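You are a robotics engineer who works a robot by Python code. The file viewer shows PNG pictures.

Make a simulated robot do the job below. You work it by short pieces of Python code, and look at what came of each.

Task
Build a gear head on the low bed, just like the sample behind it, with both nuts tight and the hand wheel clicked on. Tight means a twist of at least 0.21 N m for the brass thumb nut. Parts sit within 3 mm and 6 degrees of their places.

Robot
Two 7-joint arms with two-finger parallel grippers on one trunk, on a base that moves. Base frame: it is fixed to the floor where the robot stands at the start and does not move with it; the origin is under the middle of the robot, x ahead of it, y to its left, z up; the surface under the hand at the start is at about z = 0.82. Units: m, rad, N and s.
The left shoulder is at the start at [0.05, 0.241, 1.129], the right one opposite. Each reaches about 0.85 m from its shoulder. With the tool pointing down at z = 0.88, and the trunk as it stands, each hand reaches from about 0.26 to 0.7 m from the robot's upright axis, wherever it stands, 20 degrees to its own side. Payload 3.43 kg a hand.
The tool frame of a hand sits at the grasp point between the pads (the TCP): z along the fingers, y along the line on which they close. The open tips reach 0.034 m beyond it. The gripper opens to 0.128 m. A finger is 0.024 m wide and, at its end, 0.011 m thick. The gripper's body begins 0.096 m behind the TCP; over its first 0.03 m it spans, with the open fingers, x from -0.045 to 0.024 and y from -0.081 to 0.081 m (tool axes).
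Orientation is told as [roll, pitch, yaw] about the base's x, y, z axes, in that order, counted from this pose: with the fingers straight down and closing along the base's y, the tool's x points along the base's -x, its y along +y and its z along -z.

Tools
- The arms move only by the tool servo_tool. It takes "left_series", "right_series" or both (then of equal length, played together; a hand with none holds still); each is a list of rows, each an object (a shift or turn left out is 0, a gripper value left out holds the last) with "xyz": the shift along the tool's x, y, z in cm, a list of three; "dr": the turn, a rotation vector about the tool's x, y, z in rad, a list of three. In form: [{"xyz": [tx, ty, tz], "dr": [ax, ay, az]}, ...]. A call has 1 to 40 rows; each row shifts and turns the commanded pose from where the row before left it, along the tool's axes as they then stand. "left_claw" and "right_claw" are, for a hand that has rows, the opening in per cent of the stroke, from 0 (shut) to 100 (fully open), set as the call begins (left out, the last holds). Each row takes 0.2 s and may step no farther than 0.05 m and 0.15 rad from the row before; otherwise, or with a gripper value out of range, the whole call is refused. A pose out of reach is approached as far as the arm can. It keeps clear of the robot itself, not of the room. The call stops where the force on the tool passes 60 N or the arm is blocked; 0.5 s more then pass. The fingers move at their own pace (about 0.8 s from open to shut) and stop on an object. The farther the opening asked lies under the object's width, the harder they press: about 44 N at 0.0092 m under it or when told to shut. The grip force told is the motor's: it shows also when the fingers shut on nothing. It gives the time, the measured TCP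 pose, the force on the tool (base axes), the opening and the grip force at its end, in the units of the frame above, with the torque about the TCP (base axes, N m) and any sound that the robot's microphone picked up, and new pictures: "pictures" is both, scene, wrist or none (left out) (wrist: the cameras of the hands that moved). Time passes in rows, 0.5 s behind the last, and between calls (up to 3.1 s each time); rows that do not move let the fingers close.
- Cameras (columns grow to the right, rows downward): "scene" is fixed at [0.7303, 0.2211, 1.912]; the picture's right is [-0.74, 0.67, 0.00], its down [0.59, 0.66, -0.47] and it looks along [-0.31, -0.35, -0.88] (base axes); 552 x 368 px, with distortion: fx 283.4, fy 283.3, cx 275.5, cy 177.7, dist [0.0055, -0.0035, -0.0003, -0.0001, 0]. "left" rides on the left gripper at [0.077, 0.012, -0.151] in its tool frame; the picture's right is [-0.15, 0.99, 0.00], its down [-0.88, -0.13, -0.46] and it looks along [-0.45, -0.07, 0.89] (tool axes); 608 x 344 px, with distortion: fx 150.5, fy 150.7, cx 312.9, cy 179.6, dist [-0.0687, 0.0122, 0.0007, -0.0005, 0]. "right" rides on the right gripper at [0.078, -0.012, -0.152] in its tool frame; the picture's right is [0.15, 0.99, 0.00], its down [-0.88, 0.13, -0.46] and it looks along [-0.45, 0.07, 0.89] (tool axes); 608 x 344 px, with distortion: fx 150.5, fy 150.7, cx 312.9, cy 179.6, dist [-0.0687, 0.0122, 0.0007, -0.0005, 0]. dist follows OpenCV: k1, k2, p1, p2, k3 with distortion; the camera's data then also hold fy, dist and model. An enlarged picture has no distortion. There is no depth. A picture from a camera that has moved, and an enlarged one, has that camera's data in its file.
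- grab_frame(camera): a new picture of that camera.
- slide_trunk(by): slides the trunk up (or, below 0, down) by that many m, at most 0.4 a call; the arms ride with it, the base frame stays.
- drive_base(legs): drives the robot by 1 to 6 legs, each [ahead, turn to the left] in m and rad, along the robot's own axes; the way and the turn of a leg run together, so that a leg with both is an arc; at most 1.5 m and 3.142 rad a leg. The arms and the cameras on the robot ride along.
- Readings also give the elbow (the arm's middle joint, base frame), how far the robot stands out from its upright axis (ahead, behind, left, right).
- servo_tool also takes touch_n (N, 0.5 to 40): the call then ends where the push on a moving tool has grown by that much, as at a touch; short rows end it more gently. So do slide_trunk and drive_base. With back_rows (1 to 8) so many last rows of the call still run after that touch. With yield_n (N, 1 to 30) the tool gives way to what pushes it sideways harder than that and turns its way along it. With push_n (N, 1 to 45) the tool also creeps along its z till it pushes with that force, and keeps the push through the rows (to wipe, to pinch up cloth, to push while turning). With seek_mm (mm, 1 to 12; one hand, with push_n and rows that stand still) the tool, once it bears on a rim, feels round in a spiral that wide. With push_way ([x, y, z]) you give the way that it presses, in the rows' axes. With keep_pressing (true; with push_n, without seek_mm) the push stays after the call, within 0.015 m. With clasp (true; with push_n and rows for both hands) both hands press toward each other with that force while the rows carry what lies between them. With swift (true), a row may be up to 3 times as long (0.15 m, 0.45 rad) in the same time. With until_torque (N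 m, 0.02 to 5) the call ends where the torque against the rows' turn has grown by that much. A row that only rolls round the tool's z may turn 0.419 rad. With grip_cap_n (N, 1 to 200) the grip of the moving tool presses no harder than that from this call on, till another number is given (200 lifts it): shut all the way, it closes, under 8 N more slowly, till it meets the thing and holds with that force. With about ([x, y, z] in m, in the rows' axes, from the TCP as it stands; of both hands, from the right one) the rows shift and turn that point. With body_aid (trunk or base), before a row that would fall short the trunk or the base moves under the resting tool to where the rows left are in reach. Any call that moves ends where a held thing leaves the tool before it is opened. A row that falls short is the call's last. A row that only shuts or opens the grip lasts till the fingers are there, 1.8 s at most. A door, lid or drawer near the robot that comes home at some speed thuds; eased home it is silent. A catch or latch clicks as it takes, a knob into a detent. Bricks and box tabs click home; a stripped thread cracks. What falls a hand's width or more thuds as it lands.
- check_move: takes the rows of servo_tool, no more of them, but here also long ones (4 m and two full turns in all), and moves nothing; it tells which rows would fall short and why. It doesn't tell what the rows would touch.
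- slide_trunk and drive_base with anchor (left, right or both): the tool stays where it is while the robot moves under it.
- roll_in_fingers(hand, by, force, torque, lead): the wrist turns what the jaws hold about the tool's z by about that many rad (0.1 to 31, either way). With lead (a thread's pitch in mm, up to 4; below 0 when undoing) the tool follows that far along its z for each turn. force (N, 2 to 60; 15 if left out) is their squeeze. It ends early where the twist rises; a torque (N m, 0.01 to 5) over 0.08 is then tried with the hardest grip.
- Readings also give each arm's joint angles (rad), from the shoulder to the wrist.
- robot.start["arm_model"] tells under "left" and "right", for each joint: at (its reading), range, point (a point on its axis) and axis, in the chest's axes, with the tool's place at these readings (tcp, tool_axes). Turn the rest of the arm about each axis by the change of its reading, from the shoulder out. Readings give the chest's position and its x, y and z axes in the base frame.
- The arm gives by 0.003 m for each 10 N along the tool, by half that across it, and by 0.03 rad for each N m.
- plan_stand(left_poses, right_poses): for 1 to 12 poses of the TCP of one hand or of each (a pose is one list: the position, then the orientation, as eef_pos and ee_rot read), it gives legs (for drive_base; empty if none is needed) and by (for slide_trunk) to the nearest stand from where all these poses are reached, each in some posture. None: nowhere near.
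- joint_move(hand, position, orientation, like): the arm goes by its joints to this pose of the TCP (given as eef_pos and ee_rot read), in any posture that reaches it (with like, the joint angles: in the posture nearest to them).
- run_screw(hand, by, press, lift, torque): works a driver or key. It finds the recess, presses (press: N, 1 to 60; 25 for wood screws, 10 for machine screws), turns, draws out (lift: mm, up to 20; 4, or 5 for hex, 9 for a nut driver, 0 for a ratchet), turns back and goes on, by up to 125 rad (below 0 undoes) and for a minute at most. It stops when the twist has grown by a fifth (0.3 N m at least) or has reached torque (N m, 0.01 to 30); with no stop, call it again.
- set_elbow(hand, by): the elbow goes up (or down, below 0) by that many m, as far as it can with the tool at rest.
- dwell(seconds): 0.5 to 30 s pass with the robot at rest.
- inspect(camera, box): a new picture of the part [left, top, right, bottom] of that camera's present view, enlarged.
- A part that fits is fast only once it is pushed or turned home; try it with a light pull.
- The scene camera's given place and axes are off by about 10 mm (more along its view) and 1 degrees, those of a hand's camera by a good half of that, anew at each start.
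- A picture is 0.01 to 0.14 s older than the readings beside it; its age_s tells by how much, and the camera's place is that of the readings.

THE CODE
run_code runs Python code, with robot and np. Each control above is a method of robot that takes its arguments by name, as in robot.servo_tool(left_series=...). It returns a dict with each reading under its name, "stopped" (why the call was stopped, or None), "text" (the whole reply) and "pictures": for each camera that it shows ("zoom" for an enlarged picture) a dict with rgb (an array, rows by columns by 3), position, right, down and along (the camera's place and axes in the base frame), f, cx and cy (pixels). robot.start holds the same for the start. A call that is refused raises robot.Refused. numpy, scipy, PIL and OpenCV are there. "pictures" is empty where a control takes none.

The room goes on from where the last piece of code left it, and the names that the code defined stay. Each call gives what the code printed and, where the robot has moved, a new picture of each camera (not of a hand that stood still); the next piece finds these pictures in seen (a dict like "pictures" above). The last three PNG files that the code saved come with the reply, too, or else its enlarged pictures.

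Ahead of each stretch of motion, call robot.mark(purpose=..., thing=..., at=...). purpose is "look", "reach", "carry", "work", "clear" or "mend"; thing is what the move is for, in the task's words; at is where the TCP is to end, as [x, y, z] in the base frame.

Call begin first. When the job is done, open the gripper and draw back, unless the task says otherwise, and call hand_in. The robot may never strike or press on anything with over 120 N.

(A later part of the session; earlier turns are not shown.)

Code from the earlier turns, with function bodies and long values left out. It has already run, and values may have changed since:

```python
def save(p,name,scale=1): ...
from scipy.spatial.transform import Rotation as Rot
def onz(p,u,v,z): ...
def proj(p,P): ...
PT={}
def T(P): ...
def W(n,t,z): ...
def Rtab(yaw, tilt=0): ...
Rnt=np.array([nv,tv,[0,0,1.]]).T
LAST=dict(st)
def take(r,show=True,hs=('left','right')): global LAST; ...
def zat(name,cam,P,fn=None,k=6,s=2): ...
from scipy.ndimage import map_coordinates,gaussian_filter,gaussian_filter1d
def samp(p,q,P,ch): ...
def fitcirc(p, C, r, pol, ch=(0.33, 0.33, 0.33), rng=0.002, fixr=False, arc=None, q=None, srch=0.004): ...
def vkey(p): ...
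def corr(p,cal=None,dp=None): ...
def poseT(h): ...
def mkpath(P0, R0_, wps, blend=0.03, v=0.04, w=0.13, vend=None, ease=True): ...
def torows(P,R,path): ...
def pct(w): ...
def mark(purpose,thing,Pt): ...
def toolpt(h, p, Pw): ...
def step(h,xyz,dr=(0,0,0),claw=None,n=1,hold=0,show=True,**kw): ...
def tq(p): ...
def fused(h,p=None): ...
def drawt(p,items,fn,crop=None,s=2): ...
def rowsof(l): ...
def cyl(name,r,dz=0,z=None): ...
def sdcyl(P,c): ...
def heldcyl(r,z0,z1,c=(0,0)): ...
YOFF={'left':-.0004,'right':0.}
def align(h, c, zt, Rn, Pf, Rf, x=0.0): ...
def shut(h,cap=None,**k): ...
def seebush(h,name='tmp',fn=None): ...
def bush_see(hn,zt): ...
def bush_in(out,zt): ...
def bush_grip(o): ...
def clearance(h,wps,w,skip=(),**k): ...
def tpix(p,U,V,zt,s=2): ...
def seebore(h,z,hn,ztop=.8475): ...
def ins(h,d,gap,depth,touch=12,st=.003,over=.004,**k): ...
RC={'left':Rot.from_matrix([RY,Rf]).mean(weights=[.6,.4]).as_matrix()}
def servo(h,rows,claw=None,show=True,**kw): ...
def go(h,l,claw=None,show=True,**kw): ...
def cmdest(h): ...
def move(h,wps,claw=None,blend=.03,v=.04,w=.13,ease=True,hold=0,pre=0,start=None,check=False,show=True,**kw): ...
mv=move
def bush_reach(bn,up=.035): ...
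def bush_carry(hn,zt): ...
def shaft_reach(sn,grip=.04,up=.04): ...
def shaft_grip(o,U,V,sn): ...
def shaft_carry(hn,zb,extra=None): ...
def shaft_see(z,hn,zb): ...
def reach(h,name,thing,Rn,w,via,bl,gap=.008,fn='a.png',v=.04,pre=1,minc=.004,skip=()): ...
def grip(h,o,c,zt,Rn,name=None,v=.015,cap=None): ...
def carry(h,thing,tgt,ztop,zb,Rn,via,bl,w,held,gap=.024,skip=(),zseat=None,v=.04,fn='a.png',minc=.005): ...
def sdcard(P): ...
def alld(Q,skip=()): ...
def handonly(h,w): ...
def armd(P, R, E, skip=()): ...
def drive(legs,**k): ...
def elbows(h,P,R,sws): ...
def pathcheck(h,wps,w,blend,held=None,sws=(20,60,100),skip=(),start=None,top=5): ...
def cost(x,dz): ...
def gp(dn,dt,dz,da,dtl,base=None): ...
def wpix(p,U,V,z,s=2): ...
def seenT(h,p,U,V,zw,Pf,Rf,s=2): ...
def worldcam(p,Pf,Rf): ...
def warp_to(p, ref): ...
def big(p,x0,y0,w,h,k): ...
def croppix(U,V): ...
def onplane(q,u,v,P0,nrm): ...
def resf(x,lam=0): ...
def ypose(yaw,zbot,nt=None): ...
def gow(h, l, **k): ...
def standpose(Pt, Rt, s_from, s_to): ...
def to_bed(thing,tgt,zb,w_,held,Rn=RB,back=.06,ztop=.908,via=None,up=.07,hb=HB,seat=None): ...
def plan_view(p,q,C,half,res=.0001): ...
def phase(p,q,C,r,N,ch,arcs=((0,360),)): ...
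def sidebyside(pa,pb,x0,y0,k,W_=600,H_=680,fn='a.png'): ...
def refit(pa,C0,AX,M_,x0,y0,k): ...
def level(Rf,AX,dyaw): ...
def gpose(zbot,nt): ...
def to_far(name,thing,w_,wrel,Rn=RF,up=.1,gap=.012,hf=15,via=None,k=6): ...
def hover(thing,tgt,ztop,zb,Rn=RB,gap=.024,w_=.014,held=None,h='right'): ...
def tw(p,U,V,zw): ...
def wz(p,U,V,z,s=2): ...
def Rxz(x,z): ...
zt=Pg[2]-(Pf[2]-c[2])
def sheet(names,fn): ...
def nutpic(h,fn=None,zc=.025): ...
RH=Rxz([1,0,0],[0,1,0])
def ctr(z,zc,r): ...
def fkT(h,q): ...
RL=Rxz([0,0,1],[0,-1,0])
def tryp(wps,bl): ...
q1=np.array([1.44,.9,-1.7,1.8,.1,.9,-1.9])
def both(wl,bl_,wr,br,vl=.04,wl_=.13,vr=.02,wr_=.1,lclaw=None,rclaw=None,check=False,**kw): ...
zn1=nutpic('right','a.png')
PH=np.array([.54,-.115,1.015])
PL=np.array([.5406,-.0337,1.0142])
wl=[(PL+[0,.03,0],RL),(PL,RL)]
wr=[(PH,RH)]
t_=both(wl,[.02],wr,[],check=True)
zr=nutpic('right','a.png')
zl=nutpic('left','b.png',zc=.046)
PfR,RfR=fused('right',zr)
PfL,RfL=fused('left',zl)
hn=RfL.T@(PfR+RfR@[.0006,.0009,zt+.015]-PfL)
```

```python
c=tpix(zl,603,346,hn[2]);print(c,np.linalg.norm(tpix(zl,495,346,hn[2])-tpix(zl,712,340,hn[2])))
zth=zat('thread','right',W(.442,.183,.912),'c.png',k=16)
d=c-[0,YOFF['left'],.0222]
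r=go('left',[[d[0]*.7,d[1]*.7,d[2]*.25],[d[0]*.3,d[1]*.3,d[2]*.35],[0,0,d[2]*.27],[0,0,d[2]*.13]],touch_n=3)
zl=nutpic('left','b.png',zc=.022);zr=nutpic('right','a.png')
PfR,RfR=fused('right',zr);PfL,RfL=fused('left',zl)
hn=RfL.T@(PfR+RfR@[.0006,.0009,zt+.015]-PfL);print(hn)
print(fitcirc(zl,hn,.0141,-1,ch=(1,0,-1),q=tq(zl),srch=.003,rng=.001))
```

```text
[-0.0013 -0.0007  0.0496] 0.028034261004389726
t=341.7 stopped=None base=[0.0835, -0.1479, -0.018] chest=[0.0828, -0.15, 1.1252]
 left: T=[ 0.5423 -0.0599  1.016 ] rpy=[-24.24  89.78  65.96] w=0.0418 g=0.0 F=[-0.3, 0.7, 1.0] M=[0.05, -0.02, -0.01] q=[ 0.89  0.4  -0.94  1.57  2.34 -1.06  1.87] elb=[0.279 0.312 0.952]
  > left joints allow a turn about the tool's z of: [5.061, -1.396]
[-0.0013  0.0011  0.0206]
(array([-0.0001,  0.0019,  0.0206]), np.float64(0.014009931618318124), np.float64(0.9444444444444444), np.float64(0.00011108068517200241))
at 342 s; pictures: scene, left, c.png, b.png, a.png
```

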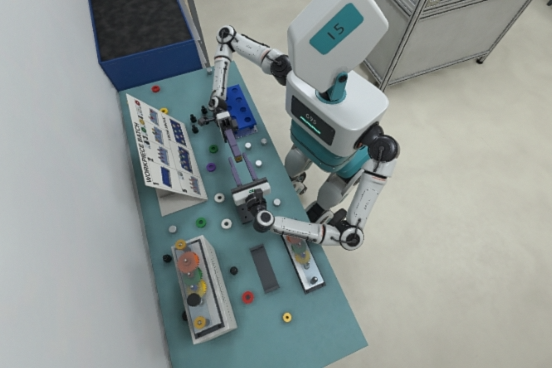

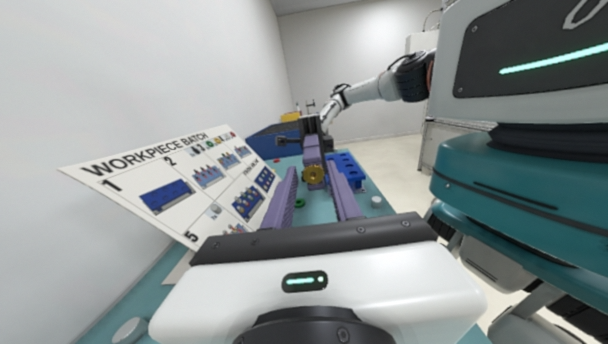

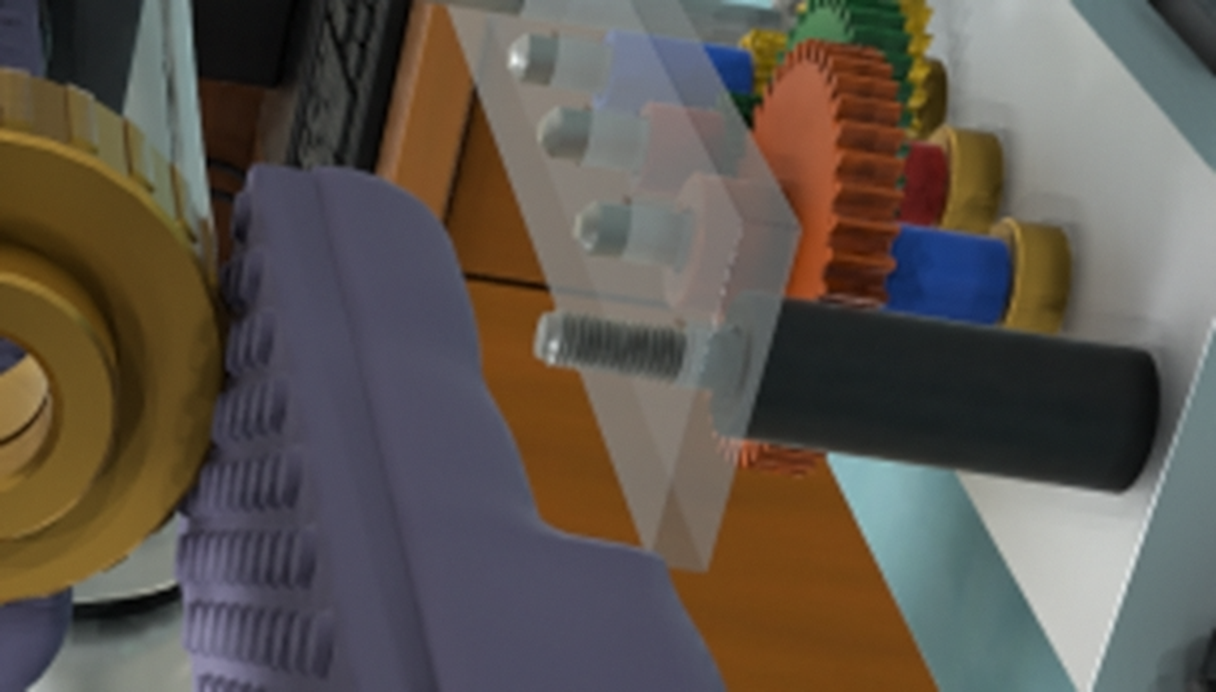

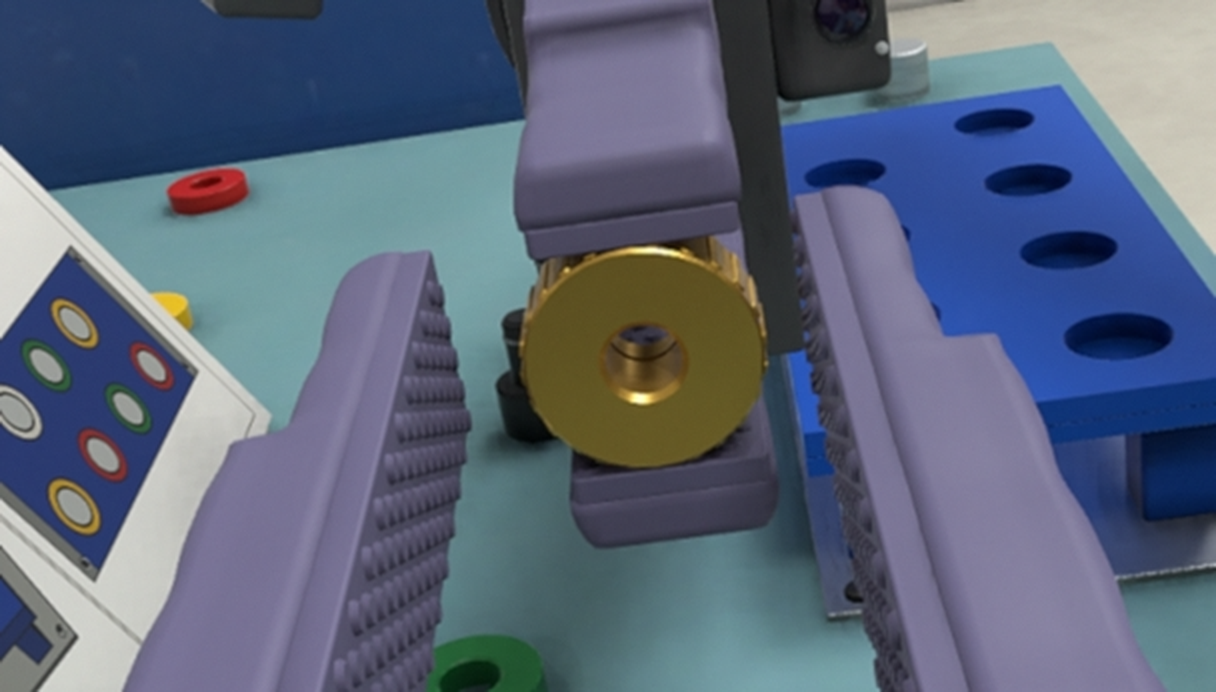

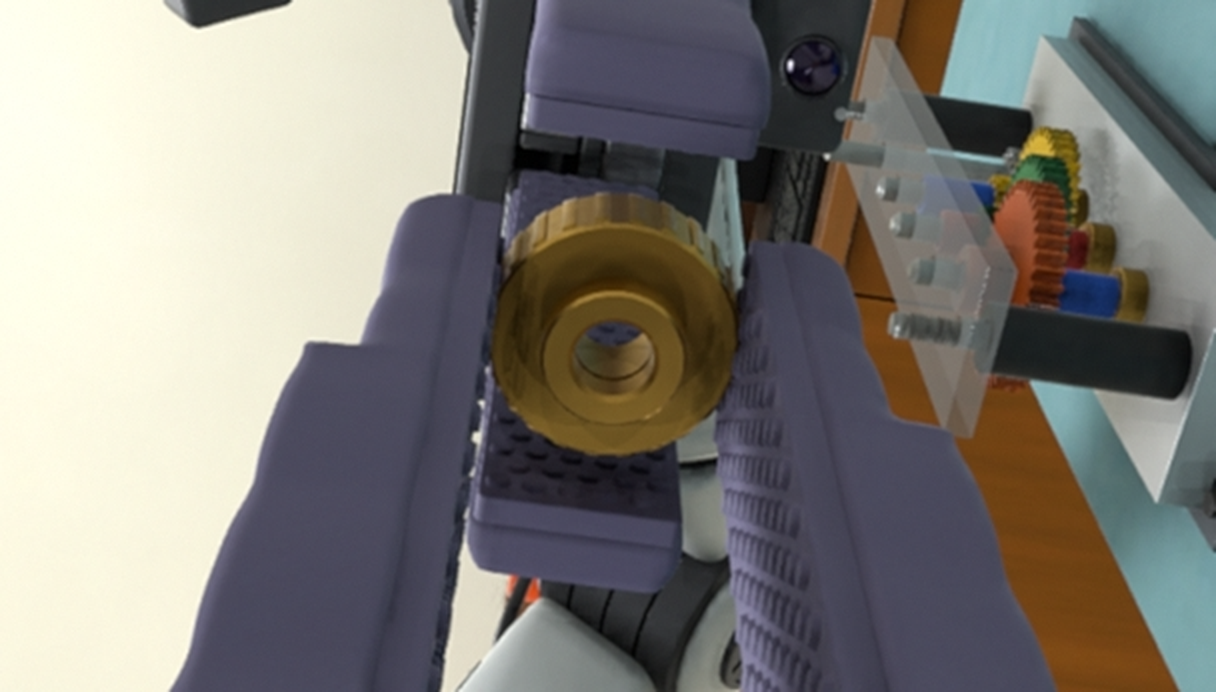

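```python
r=go('left',[[0,.002,-.0005],[0,0,0],[0,0,0],[0,0,0]],claw=0,grip_cap_n=12)
print(LAST['right_ft_force'],LAST['right_gripper_width'],LAST['right_grasp_force'])
zl=nutpic('left','b.png',zc=.022);zr=nutpic('right','a.png')
print(fitcirc(zl,hn,.0141,-1,ch=(1,0,-1),q=tq(zl),srch=.003,rng=.001))
q_=corr(zth);zz=np.arange(.902,.919,.00002)
for dn in(-.002,0,.002):
    I=samp(zth,q_,np.array([W(.4415+dn,.179,a_) for a_ in zz]),(.33,.33,.33));I=(I-gaussian_filter1d(I,60))*np.hanning(len(I))
    F=np.abs(np.fft.rfft(I,2**15));f_=np.fft.rfftfreq(2**15,.02);m=(f_>.3)&(f_<1.5);print('pitch',1/f_[m][F[m].argmax()])
```

```text
t=343.0 stopped=None base=[0.0835, -0.1479, -0.018] chest=[0.0828, -0.1499, 1.1252]
 left: T=[ 0.5418 -0.0583  1.0153] rpy=[-18.39  89.78  71.92] w=0.0294 g=0.1 F=[0.4, 0.0, -0.6] M=[0.01, -0.02, 0.0] q=[ 0.89  0.4  -0.94  1.57  2.34 -1.06  1.88] elb=[0.278 0.311 0.951]
  > left_mean force: [-0.09, 0.07, 0.21]
  > right_mean force: [0.13, 0.03, -0.58]
  > left joints allow a turn about the tool's z of: [5.061, -1.396]
[1.2, 0.1, -0.9] 0.0268 11.0
(array([-0.0001,  0.0008,  0.0206]), np.float64(0.013885222424408965), np.float64(0.9722222222222222), np.float64(0.00010064709161223103))
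pitch 3.326700507614213
pitch 1.2412121212121212
pitch 3.0481860465116277
at 343 s; pictures: scene, left, b.png, a.png
```

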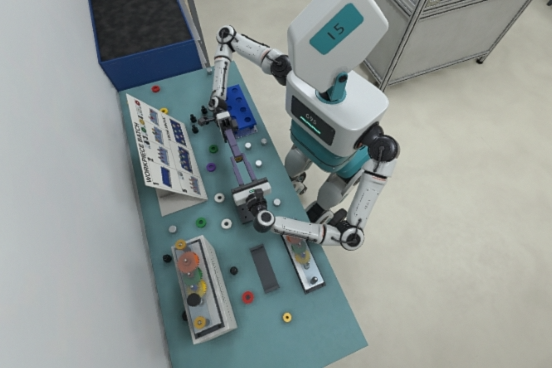

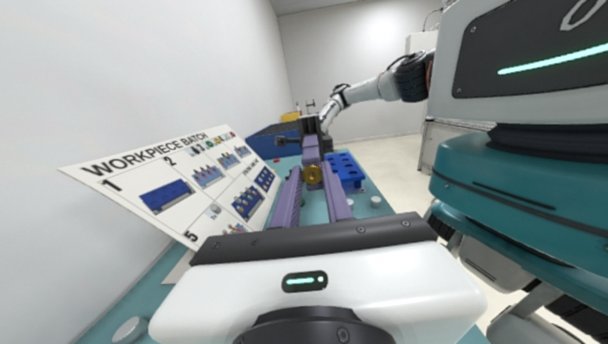

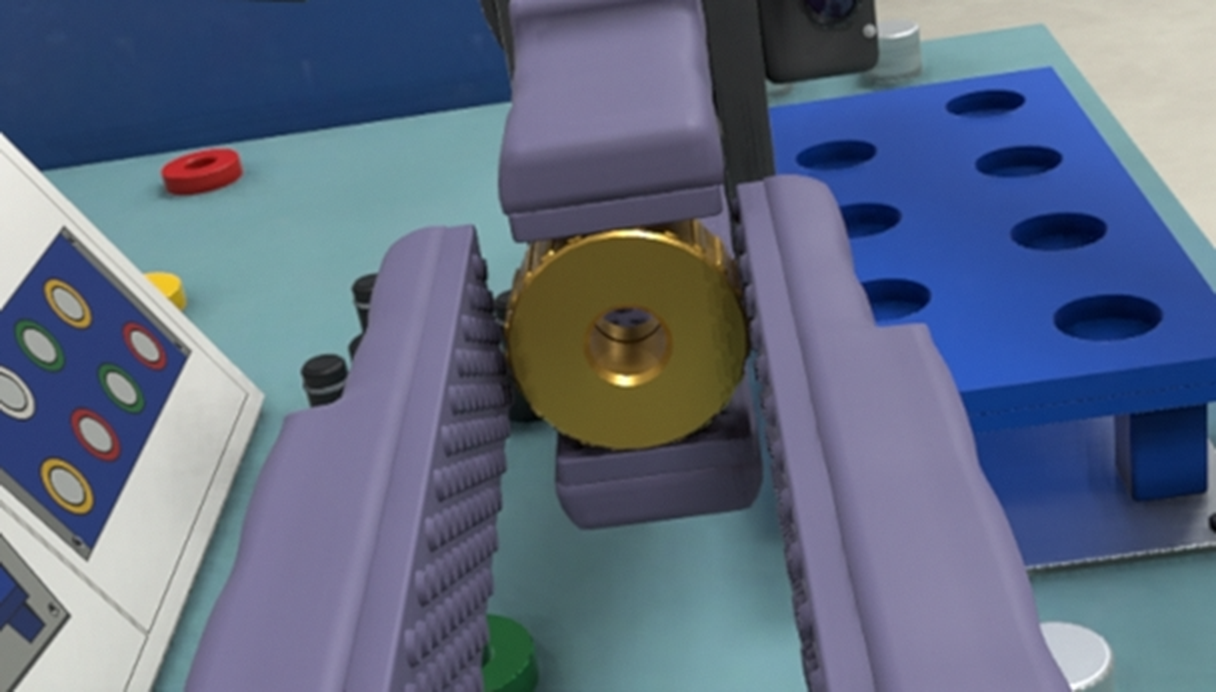

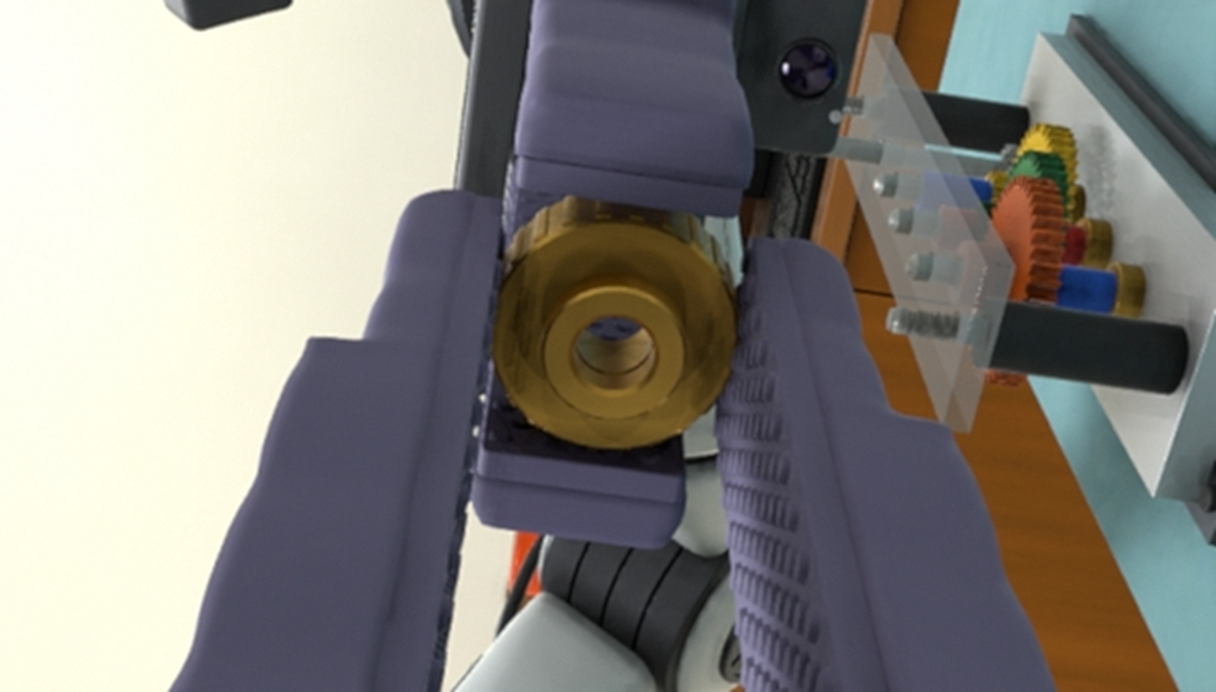

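```python
r=shut('left')
print(LAST['right_ft_force'],LAST['right_gripper_width'],LAST['right_grasp_force'])
zl=nutpic('left','b.png',zc=.022)
print(fitcirc(zl,hn,.0141,-1,ch=(1,0,-1),q=tq(zl),srch=.003,rng=.001))
```

```text
t=343.4 stopped=None base=[0.0835, -0.1479, -0.018] chest=[0.0828, -0.1499, 1.1252]
 left: T=[ 0.5414 -0.0584  1.0153] rpy=[-14.32  89.84  75.7 ] w=0.0272 g=11.4 F=[-0.1, 1.2, -0.2] M=[-0.03, 0.02, -0.01] q=[ 0.89  0.4  -0.94  1.57  2.34 -1.06  1.88] elb=[0.281 0.312 0.948]
  > left_mean force: [-0.48, 0.63, -0.1]
  > right_mean force: [1.26, -0.34, -0.64]
  > left joints allow a turn about the tool's z of: [5.061, -1.396]
[1.4, -0.8, -0.1] 0.0268 10.4
(array([-0.0001,  0.0001,  0.0206]), np.float64(0.013835241562855111), np.float64(0.9583333333333334), np.float64(0.00012450889449693156))
at 343 s; pictures: scene, b.png
```

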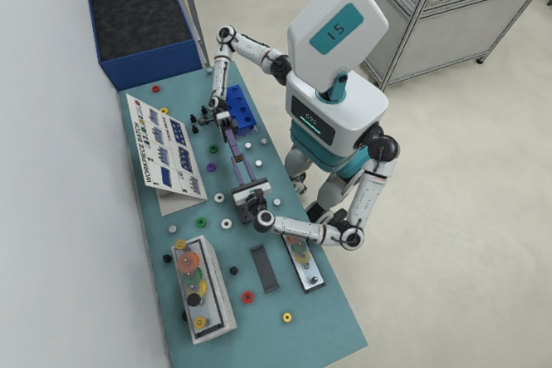

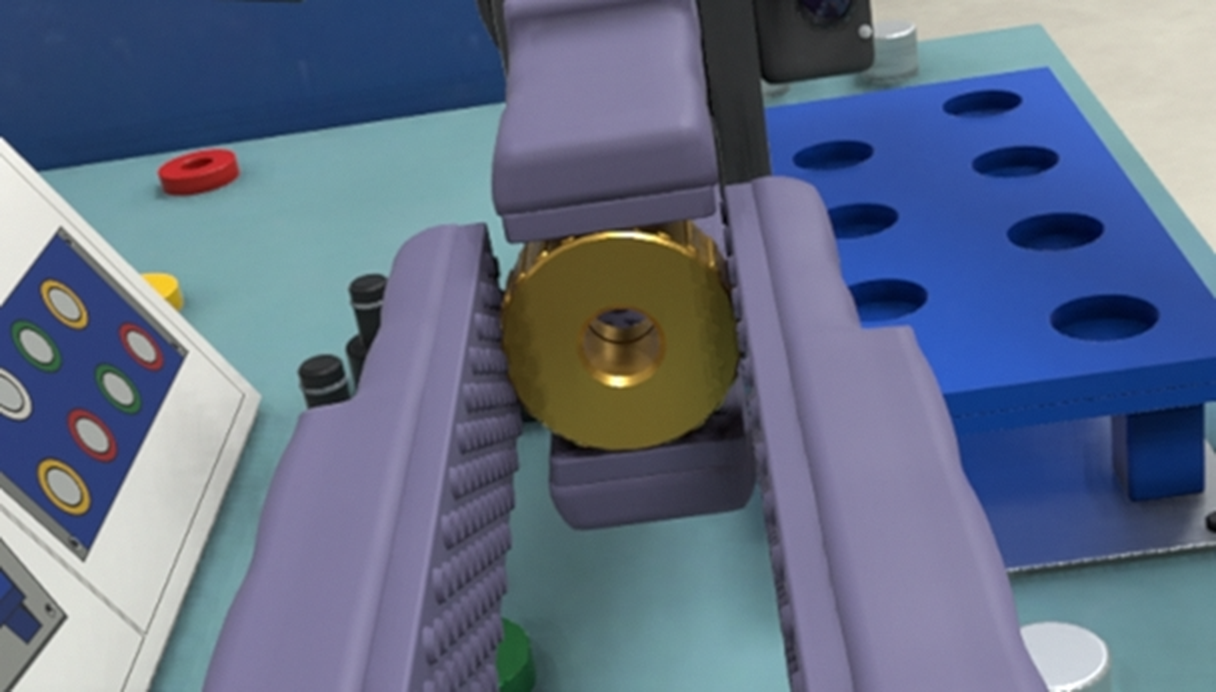

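```python
ps=robot.grab_frame(camera='scene')['pictures']['scene'];ps['cam']='scene'
save(ps,'a.png',2)
for nm,(u,v) in dict(cab_near=(389,80),cab_left=(328,18),cab_r=(480,60),cab_r2=(500,35)).items(): print(nm,T(onz(corr(ps),u,v,0.1)),T(onz(corr(ps),u,v,0.0)))
for nm,(u,v) in dict(a=(551,0),b=(551,367),c=(370,367),d=(551,180)).items(): print(nm,T(onz(corr(ps),u,v,0.)))
print(LAST['stands out'] if 'stands out' in LAST else [k for k in LAST])
zz=zat('base','scene',W(.13,-.11,.1),'b.png',k=3)
```

```text
cab_near [-1.     -0.9053  0.1   ] [-1.0891 -0.9811  0.    ]
cab_left [-0.8907 -1.8621  0.1   ] [-0.9738 -1.9907  0.    ]
cab_r [-1.8971 -0.8082  0.1   ] [-2.0358 -0.8786  0.    ]
cab_r2 [-2.3064 -1.0116  0.1   ] [-2.4677 -1.0932 -0.    ]
a [-3.4089 -1.3468  0.    ]
b [-0.7428  1.256   0.    ]
c [0.2041 0.8733 0.    ]
d [-1.6627  0.355  -0.    ]
[0.535, 0.28, 0.421, 0.612]
at 343 s; pictures: a.png, b.png
```

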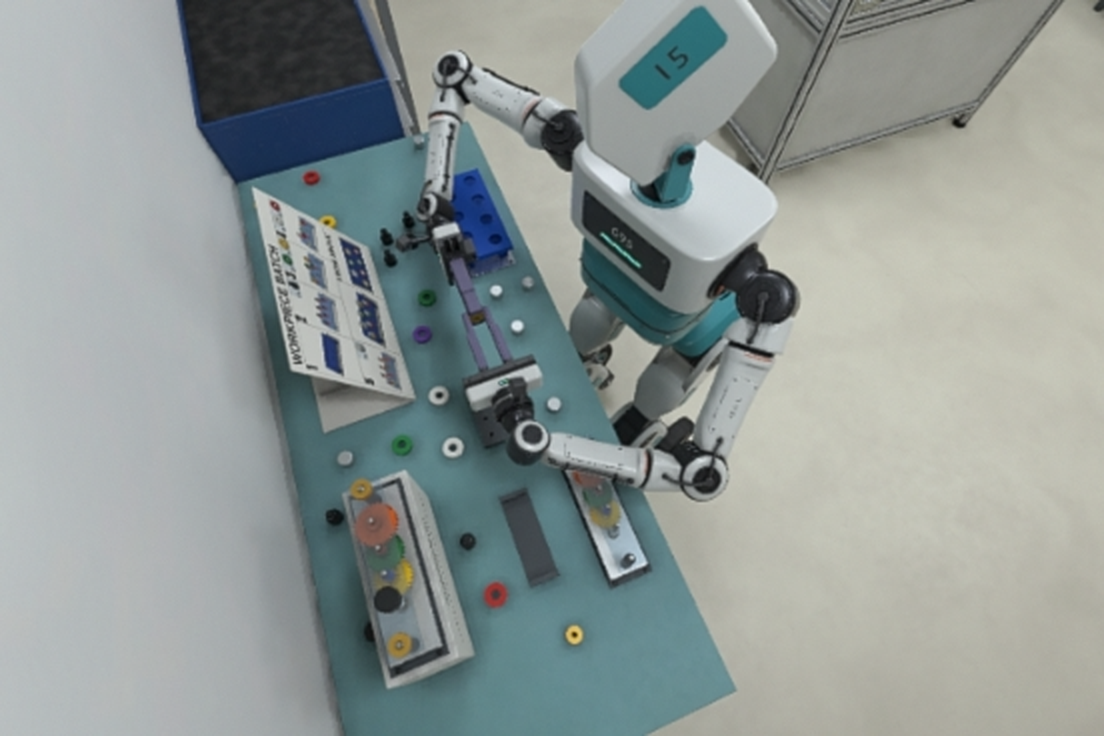

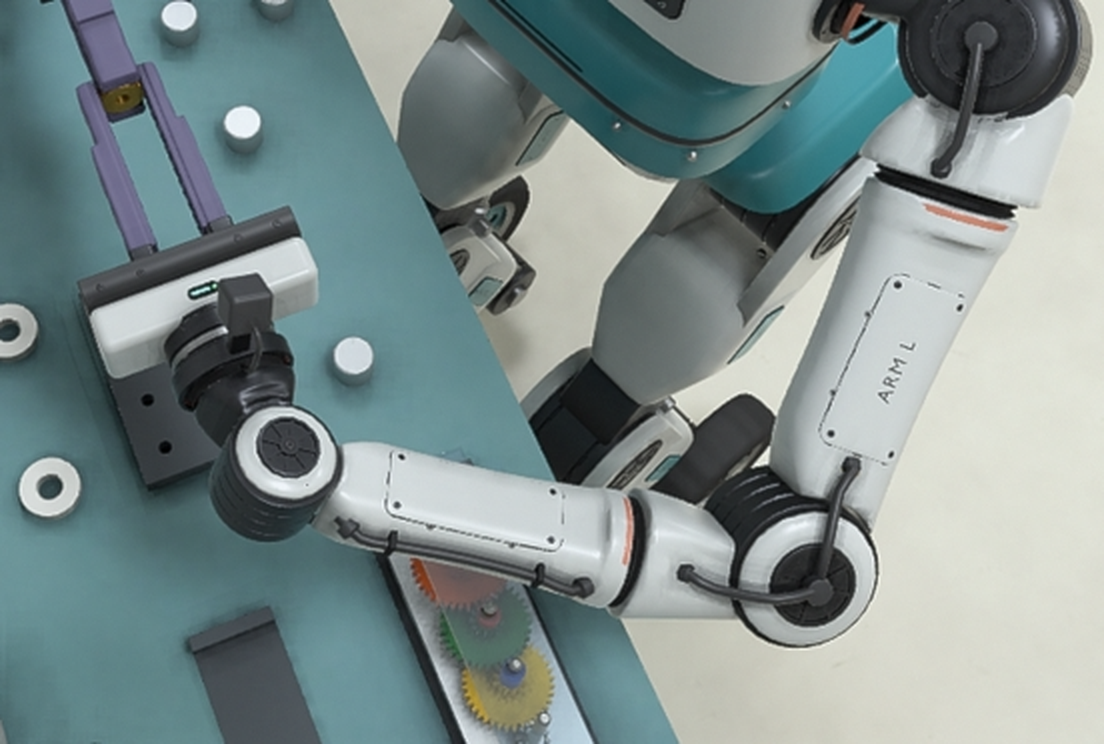

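```python
P,R=fused('right')
mark('clear','brass thumb nut',[.50,-.21,1.03])
r=mv('right',[(P+[0,-.04,0],None),([.50,-.21,1.03],None)],claw=pct(.042),pre=2,blend=.015,v=.03)
zl=nutpic('left','b.png',zc=.022)
cl=fitcirc(zl,hn,.0141,-1,ch=(1,0,-1),q=tq(zl),srch=.003,rng=.001);print(cl,LAST['left_gripper_width'],LAST['left_grasp_force'])
zt=.0208;zb=zt+.015;held=heldcyl(.014,zt,zb)
sR=T(PT['studR'])[:2];RD=Rtab(90)
tg=np.array([sR[0],sR[1]+.004,.921+.028+zb])
wps=[([.47,.12,1.02],Rtab(90,30)),(tg+[0,0,.02],RD),(tg,RD)];bl=[.08,.015]
print(pathcheck('left',wps,.027,bl,held=held,sws=(90,120)))
print(mv('left',wps,blend=bl,check=True,v=.025,w=.11)['text'])
```

```text
t=345.8 stopped=None base=[0.0835, -0.1479, -0.018] chest=[0.0829, -0.1504, 1.1243]
 right: T=[ 0.5006 -0.2088  1.0275] rpy=[ -90.01    0.23 -179.85] w=0.0414 g=0.1 F=[0.3, -0.1, -0.3] M=[0.01, 0.02, 0.0] q=[ 1.12  1.87 -1.59  2.29  0.19  0.85 -0.58] elb=[ 0.299 -0.63   1.154]
  > right joints allow a turn about the tool's z of: [4.363, -3.491]
  rows 8 err mm [-0.   0.5 -2. ] deg [ 0.05 -0.11  0.22]
(array([-0.0001,  0.0002,  0.0206]), np.float64(0.013814472199033648), np.float64(0.8611111111111112), np.float64(0.00012541728905854114)) 0.0267 12.2
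[('studR', 28.2, 42), ('S4', 47.0, 42), ('cover2', 48.0, 42), ('S3_arm120', 53.8, 0), ('TR', 54.0, 42)] of 43
0.028165726204926127
every row is in reach
at 346 s; pictures: scene, right, b.png
```

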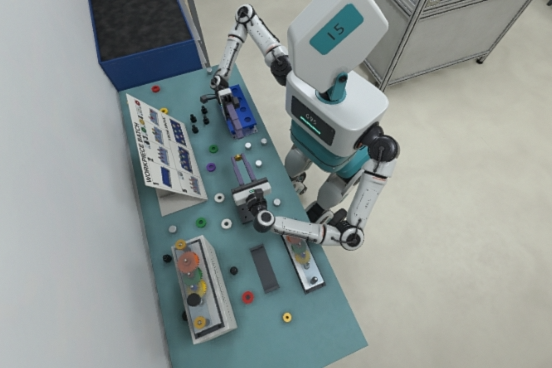

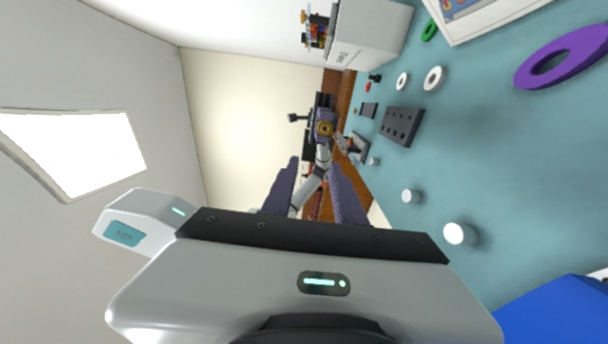

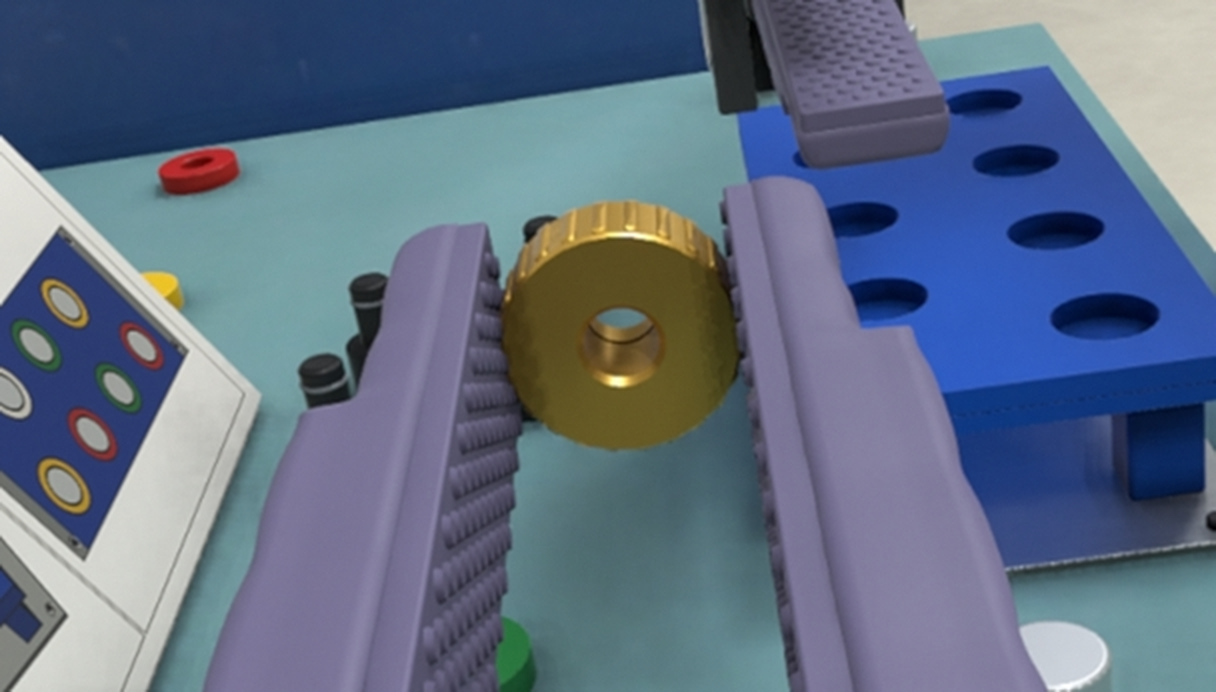

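```python
mark('carry','brass thumb nut',[sR[0],sR[1],.921+zb])
r=mv('left',wps,blend=bl,v=.025,w=.11)
z=nutpic('left','a.png',zc=.04);Pf,Rf=fused('left',z)
ht=Rf.T@(np.array([sR[0],sR[1],.921])-Pf);print('pred',ht,(proj(tq(z),ht)+.5)*2-.5)
cl=fitcirc(z,hn,.0139,-1,ch=(1,0,-1),q=tq(z),srch=.003,rng=.001);print(cl)
```

```text
t=349.7 stopped=None base=[0.0835, -0.1479, -0.018] chest=[0.0826, -0.15, 1.1225]
 left: T=[0.4385 0.1868 0.9828] rpy=[ 0.06  0.11 90.2 ] w=0.0267 g=12.0 F=[-0.4, 0.4, 0.0] M=[-0.01, -0.03, 0.01] q=[ 1.74  0.8  -1.44  2.    1.78 -1.75  2.46] elb=[0.238 0.404 1.163]
  > left joints allow a turn about the tool's z of: [5.411, -0.524]
  rows 17 err mm [-2.6  0.4 -1.4] deg [-0.14  0.06  0.18]
pred [ 0.0043 -0.0027  0.0624] [586.2189 265.8981]
(array([-0.0003,  0.0001,  0.0206]), np.float64(0.013509960236695394), np.float64(0.9444444444444444), np.float64(0.00010277527650037642))
at 350 s; pictures: scene, left, a.png
```

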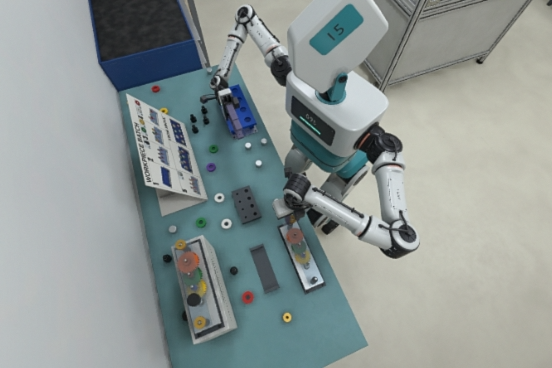

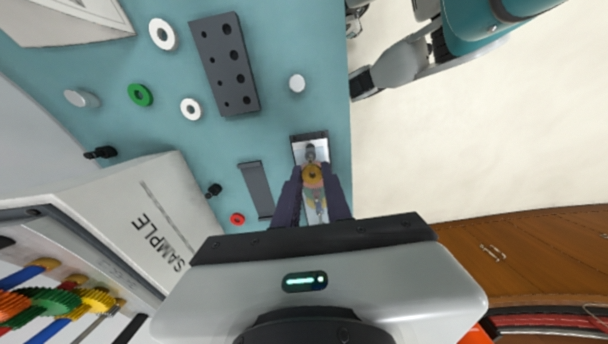

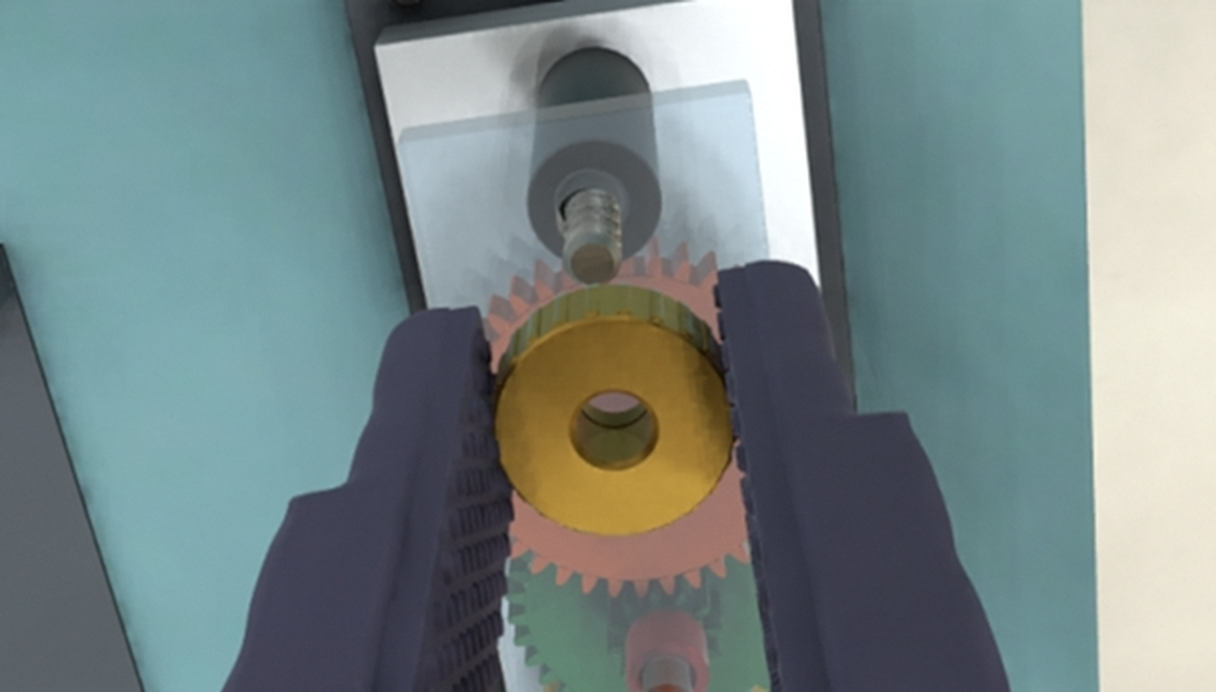

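```python
a=tpix(z,593,263,ht[2]);print(a)
cnut=np.array([-.0003,.0001,0])
P=ins('left',a-cnut,ht[2]-zb,.006,st=.002,touch=4,over=.002)
print('nut bottom',P[2]-zb,Rnt.T@np.array(LAST['left_ft_force']))
z=nutpic('left','a.png',zc=.03)
```

```text
[ 0.0045 -0.0017  0.0624]
t=351.9 stopped=stopped in row 5 (left hand): the force on the tool changed by as much as was asked; the commanded pose now lies on the row's line, as far along as the tool got base=[0.0835, -0.1479, -0.018] chest=[0.0827, -0.15, 1.1225]
 left: T=[0.4419 0.1821 0.9559] rpy=[ 0.17  0.17 90.2 ] w=0.0267 g=12.0 F=[-0.3, 0.2, -1.6] M=[-0.01, 0.02, -0.02] q=[ 1.68  0.79 -1.46  2.02  1.73 -1.7   2.48] elb=[0.245 0.405 1.15 ]
  > left joints allow a turn about the tool's z of: [5.411, -0.524]
  > stopped in row 5 (left hand): the force on the tool changed by as much as was asked; the commanded pose now lies on the row's line, as far along as the tool got
TCP [0.4418 0.1827 0.9564]
nut bottom 0.9206468598813515 [-0.3512  0.0817 -1.6   ]
at 352 s; pictures: scene, left, a.png
```

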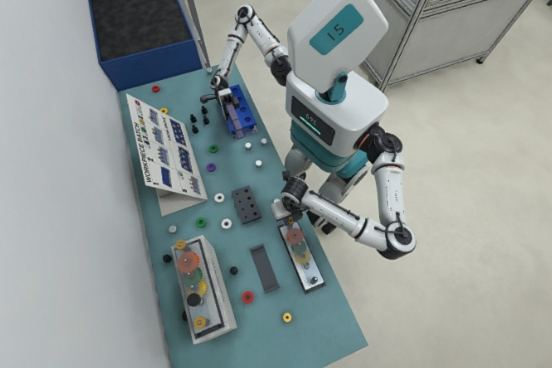

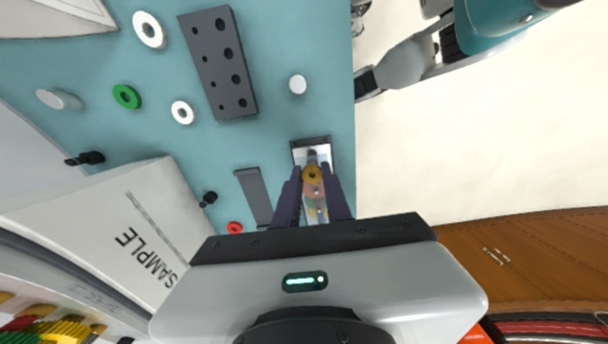

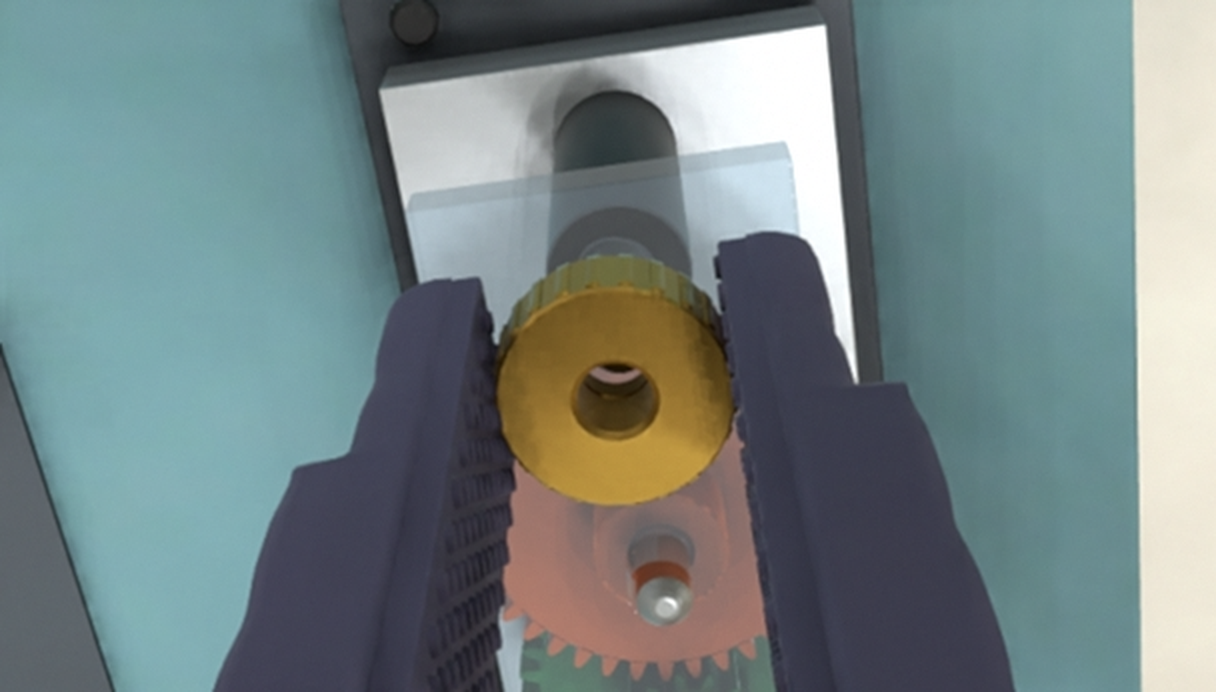

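```python
mark('work','brass thumb nut',[.4418,.1827,.9005+zb])
r=go('left',[[0,0,0]]+[[0,0,0,0,0,.15]]+[[0,0,0,0,0,.33]]*14+[[0,0,0,0,0,.15]],push_n=4,until_torque=.15)
P,R=fused('left');RC['left']=R;print(P,'nut bottom',P[2]-zb,Rnt.T@np.array(LAST['left_ft_force']))
z=nutpic('left','a.png',zc=.03)
print(fitcirc(z,hn,.0139,-1,ch=(1,0,-1),q=tq(z),srch=.003,rng=.001))
zr=zat('side','right',W(.4415,.183,.92),'b.png',k=10)
```

```text
t=355.7 stopped=None base=[0.0834, -0.1479, -0.018] chest=[0.0822, -0.1498, 1.1226]
 left: T=[0.4423 0.183  0.9458] rpy=[  0.06  -0.29 168.24] w=0.0267 g=11.8 F=[-2.2, 1.9, 4.1] M=[0.13, 0.0, 0.01] q=[ 1.46  0.76 -1.24  2.03  1.61 -1.84 -2.43] elb=[0.25  0.401 1.103]
  > left joints allow a turn about the tool's z of: [0.524, -5.411]
[0.4415 0.183  0.9453] nut bottom 0.9094519836822939 [-2.7276  1.0051  4.1   ]
(array([-0.0001,  0.0002,  0.0206]), np.float64(0.013712274761862335), np.float64(0.9722222222222222), np.float64(0.00010956510851983163))
at 356 s; pictures: scene, left, a.png, b.png
```

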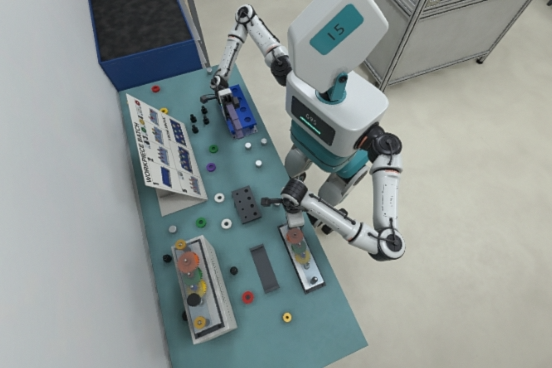

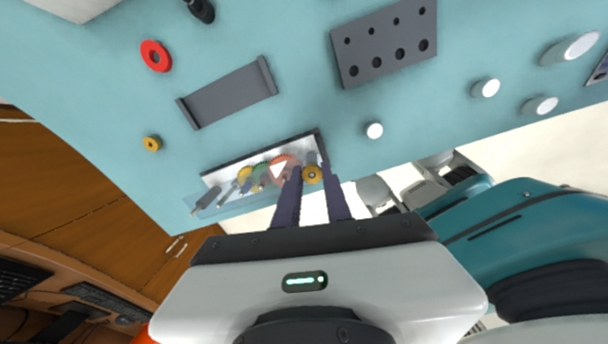

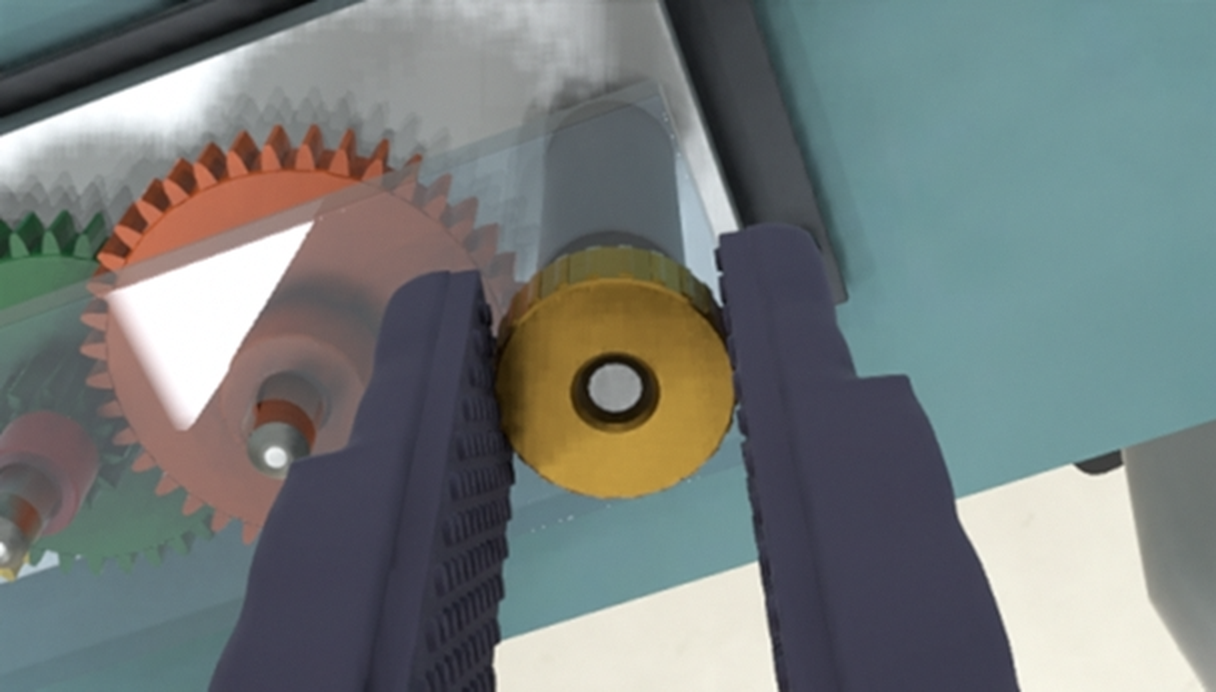

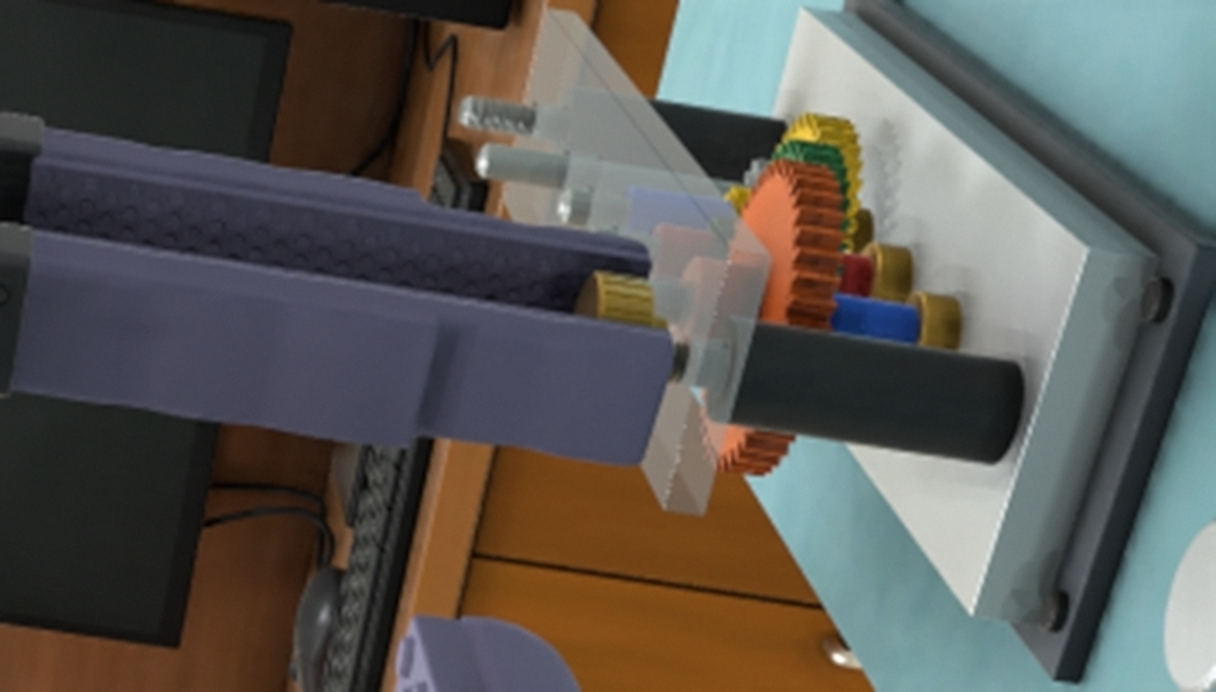

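```python
r=take(robot.roll_in_fingers(hand='left',by=31,force=15,torque=.3,lead=1.1),hs=('left',))
P,R=fused('left');RC['left']=R;print(P)
z=nutpic('left','a.png',zc=.03)
zr=zat('side','right',W(.4415,.183,.92),'b.png',k=10)
```

```text
t=423.9 stopped=None base=[0.0835, -0.1479, -0.018] chest=[0.0827, -0.15, 1.1225]
 left: T=[0.4413 0.1827 0.942 ] rpy=[ -0.57  -0.4  157.06] w=0.0417 g=0.1 F=[0.4, -0.3, -0.1] M=[0.02, 0.03, 0.01] q=[ 1.26  0.7  -1.02  2.04  1.51 -2.   -2.62] elb=[0.262 0.385 1.059]
  > left_mean force: [0.28, 0.27, -0.22]
  > right_mean force: [0.02, 0.03, -0.17]
  > fingers rolled: 19.024
  > strokes: 7
[0.4405 0.1832 0.9417]
at 424 s; pictures: scene, left, a.png, b.png
```

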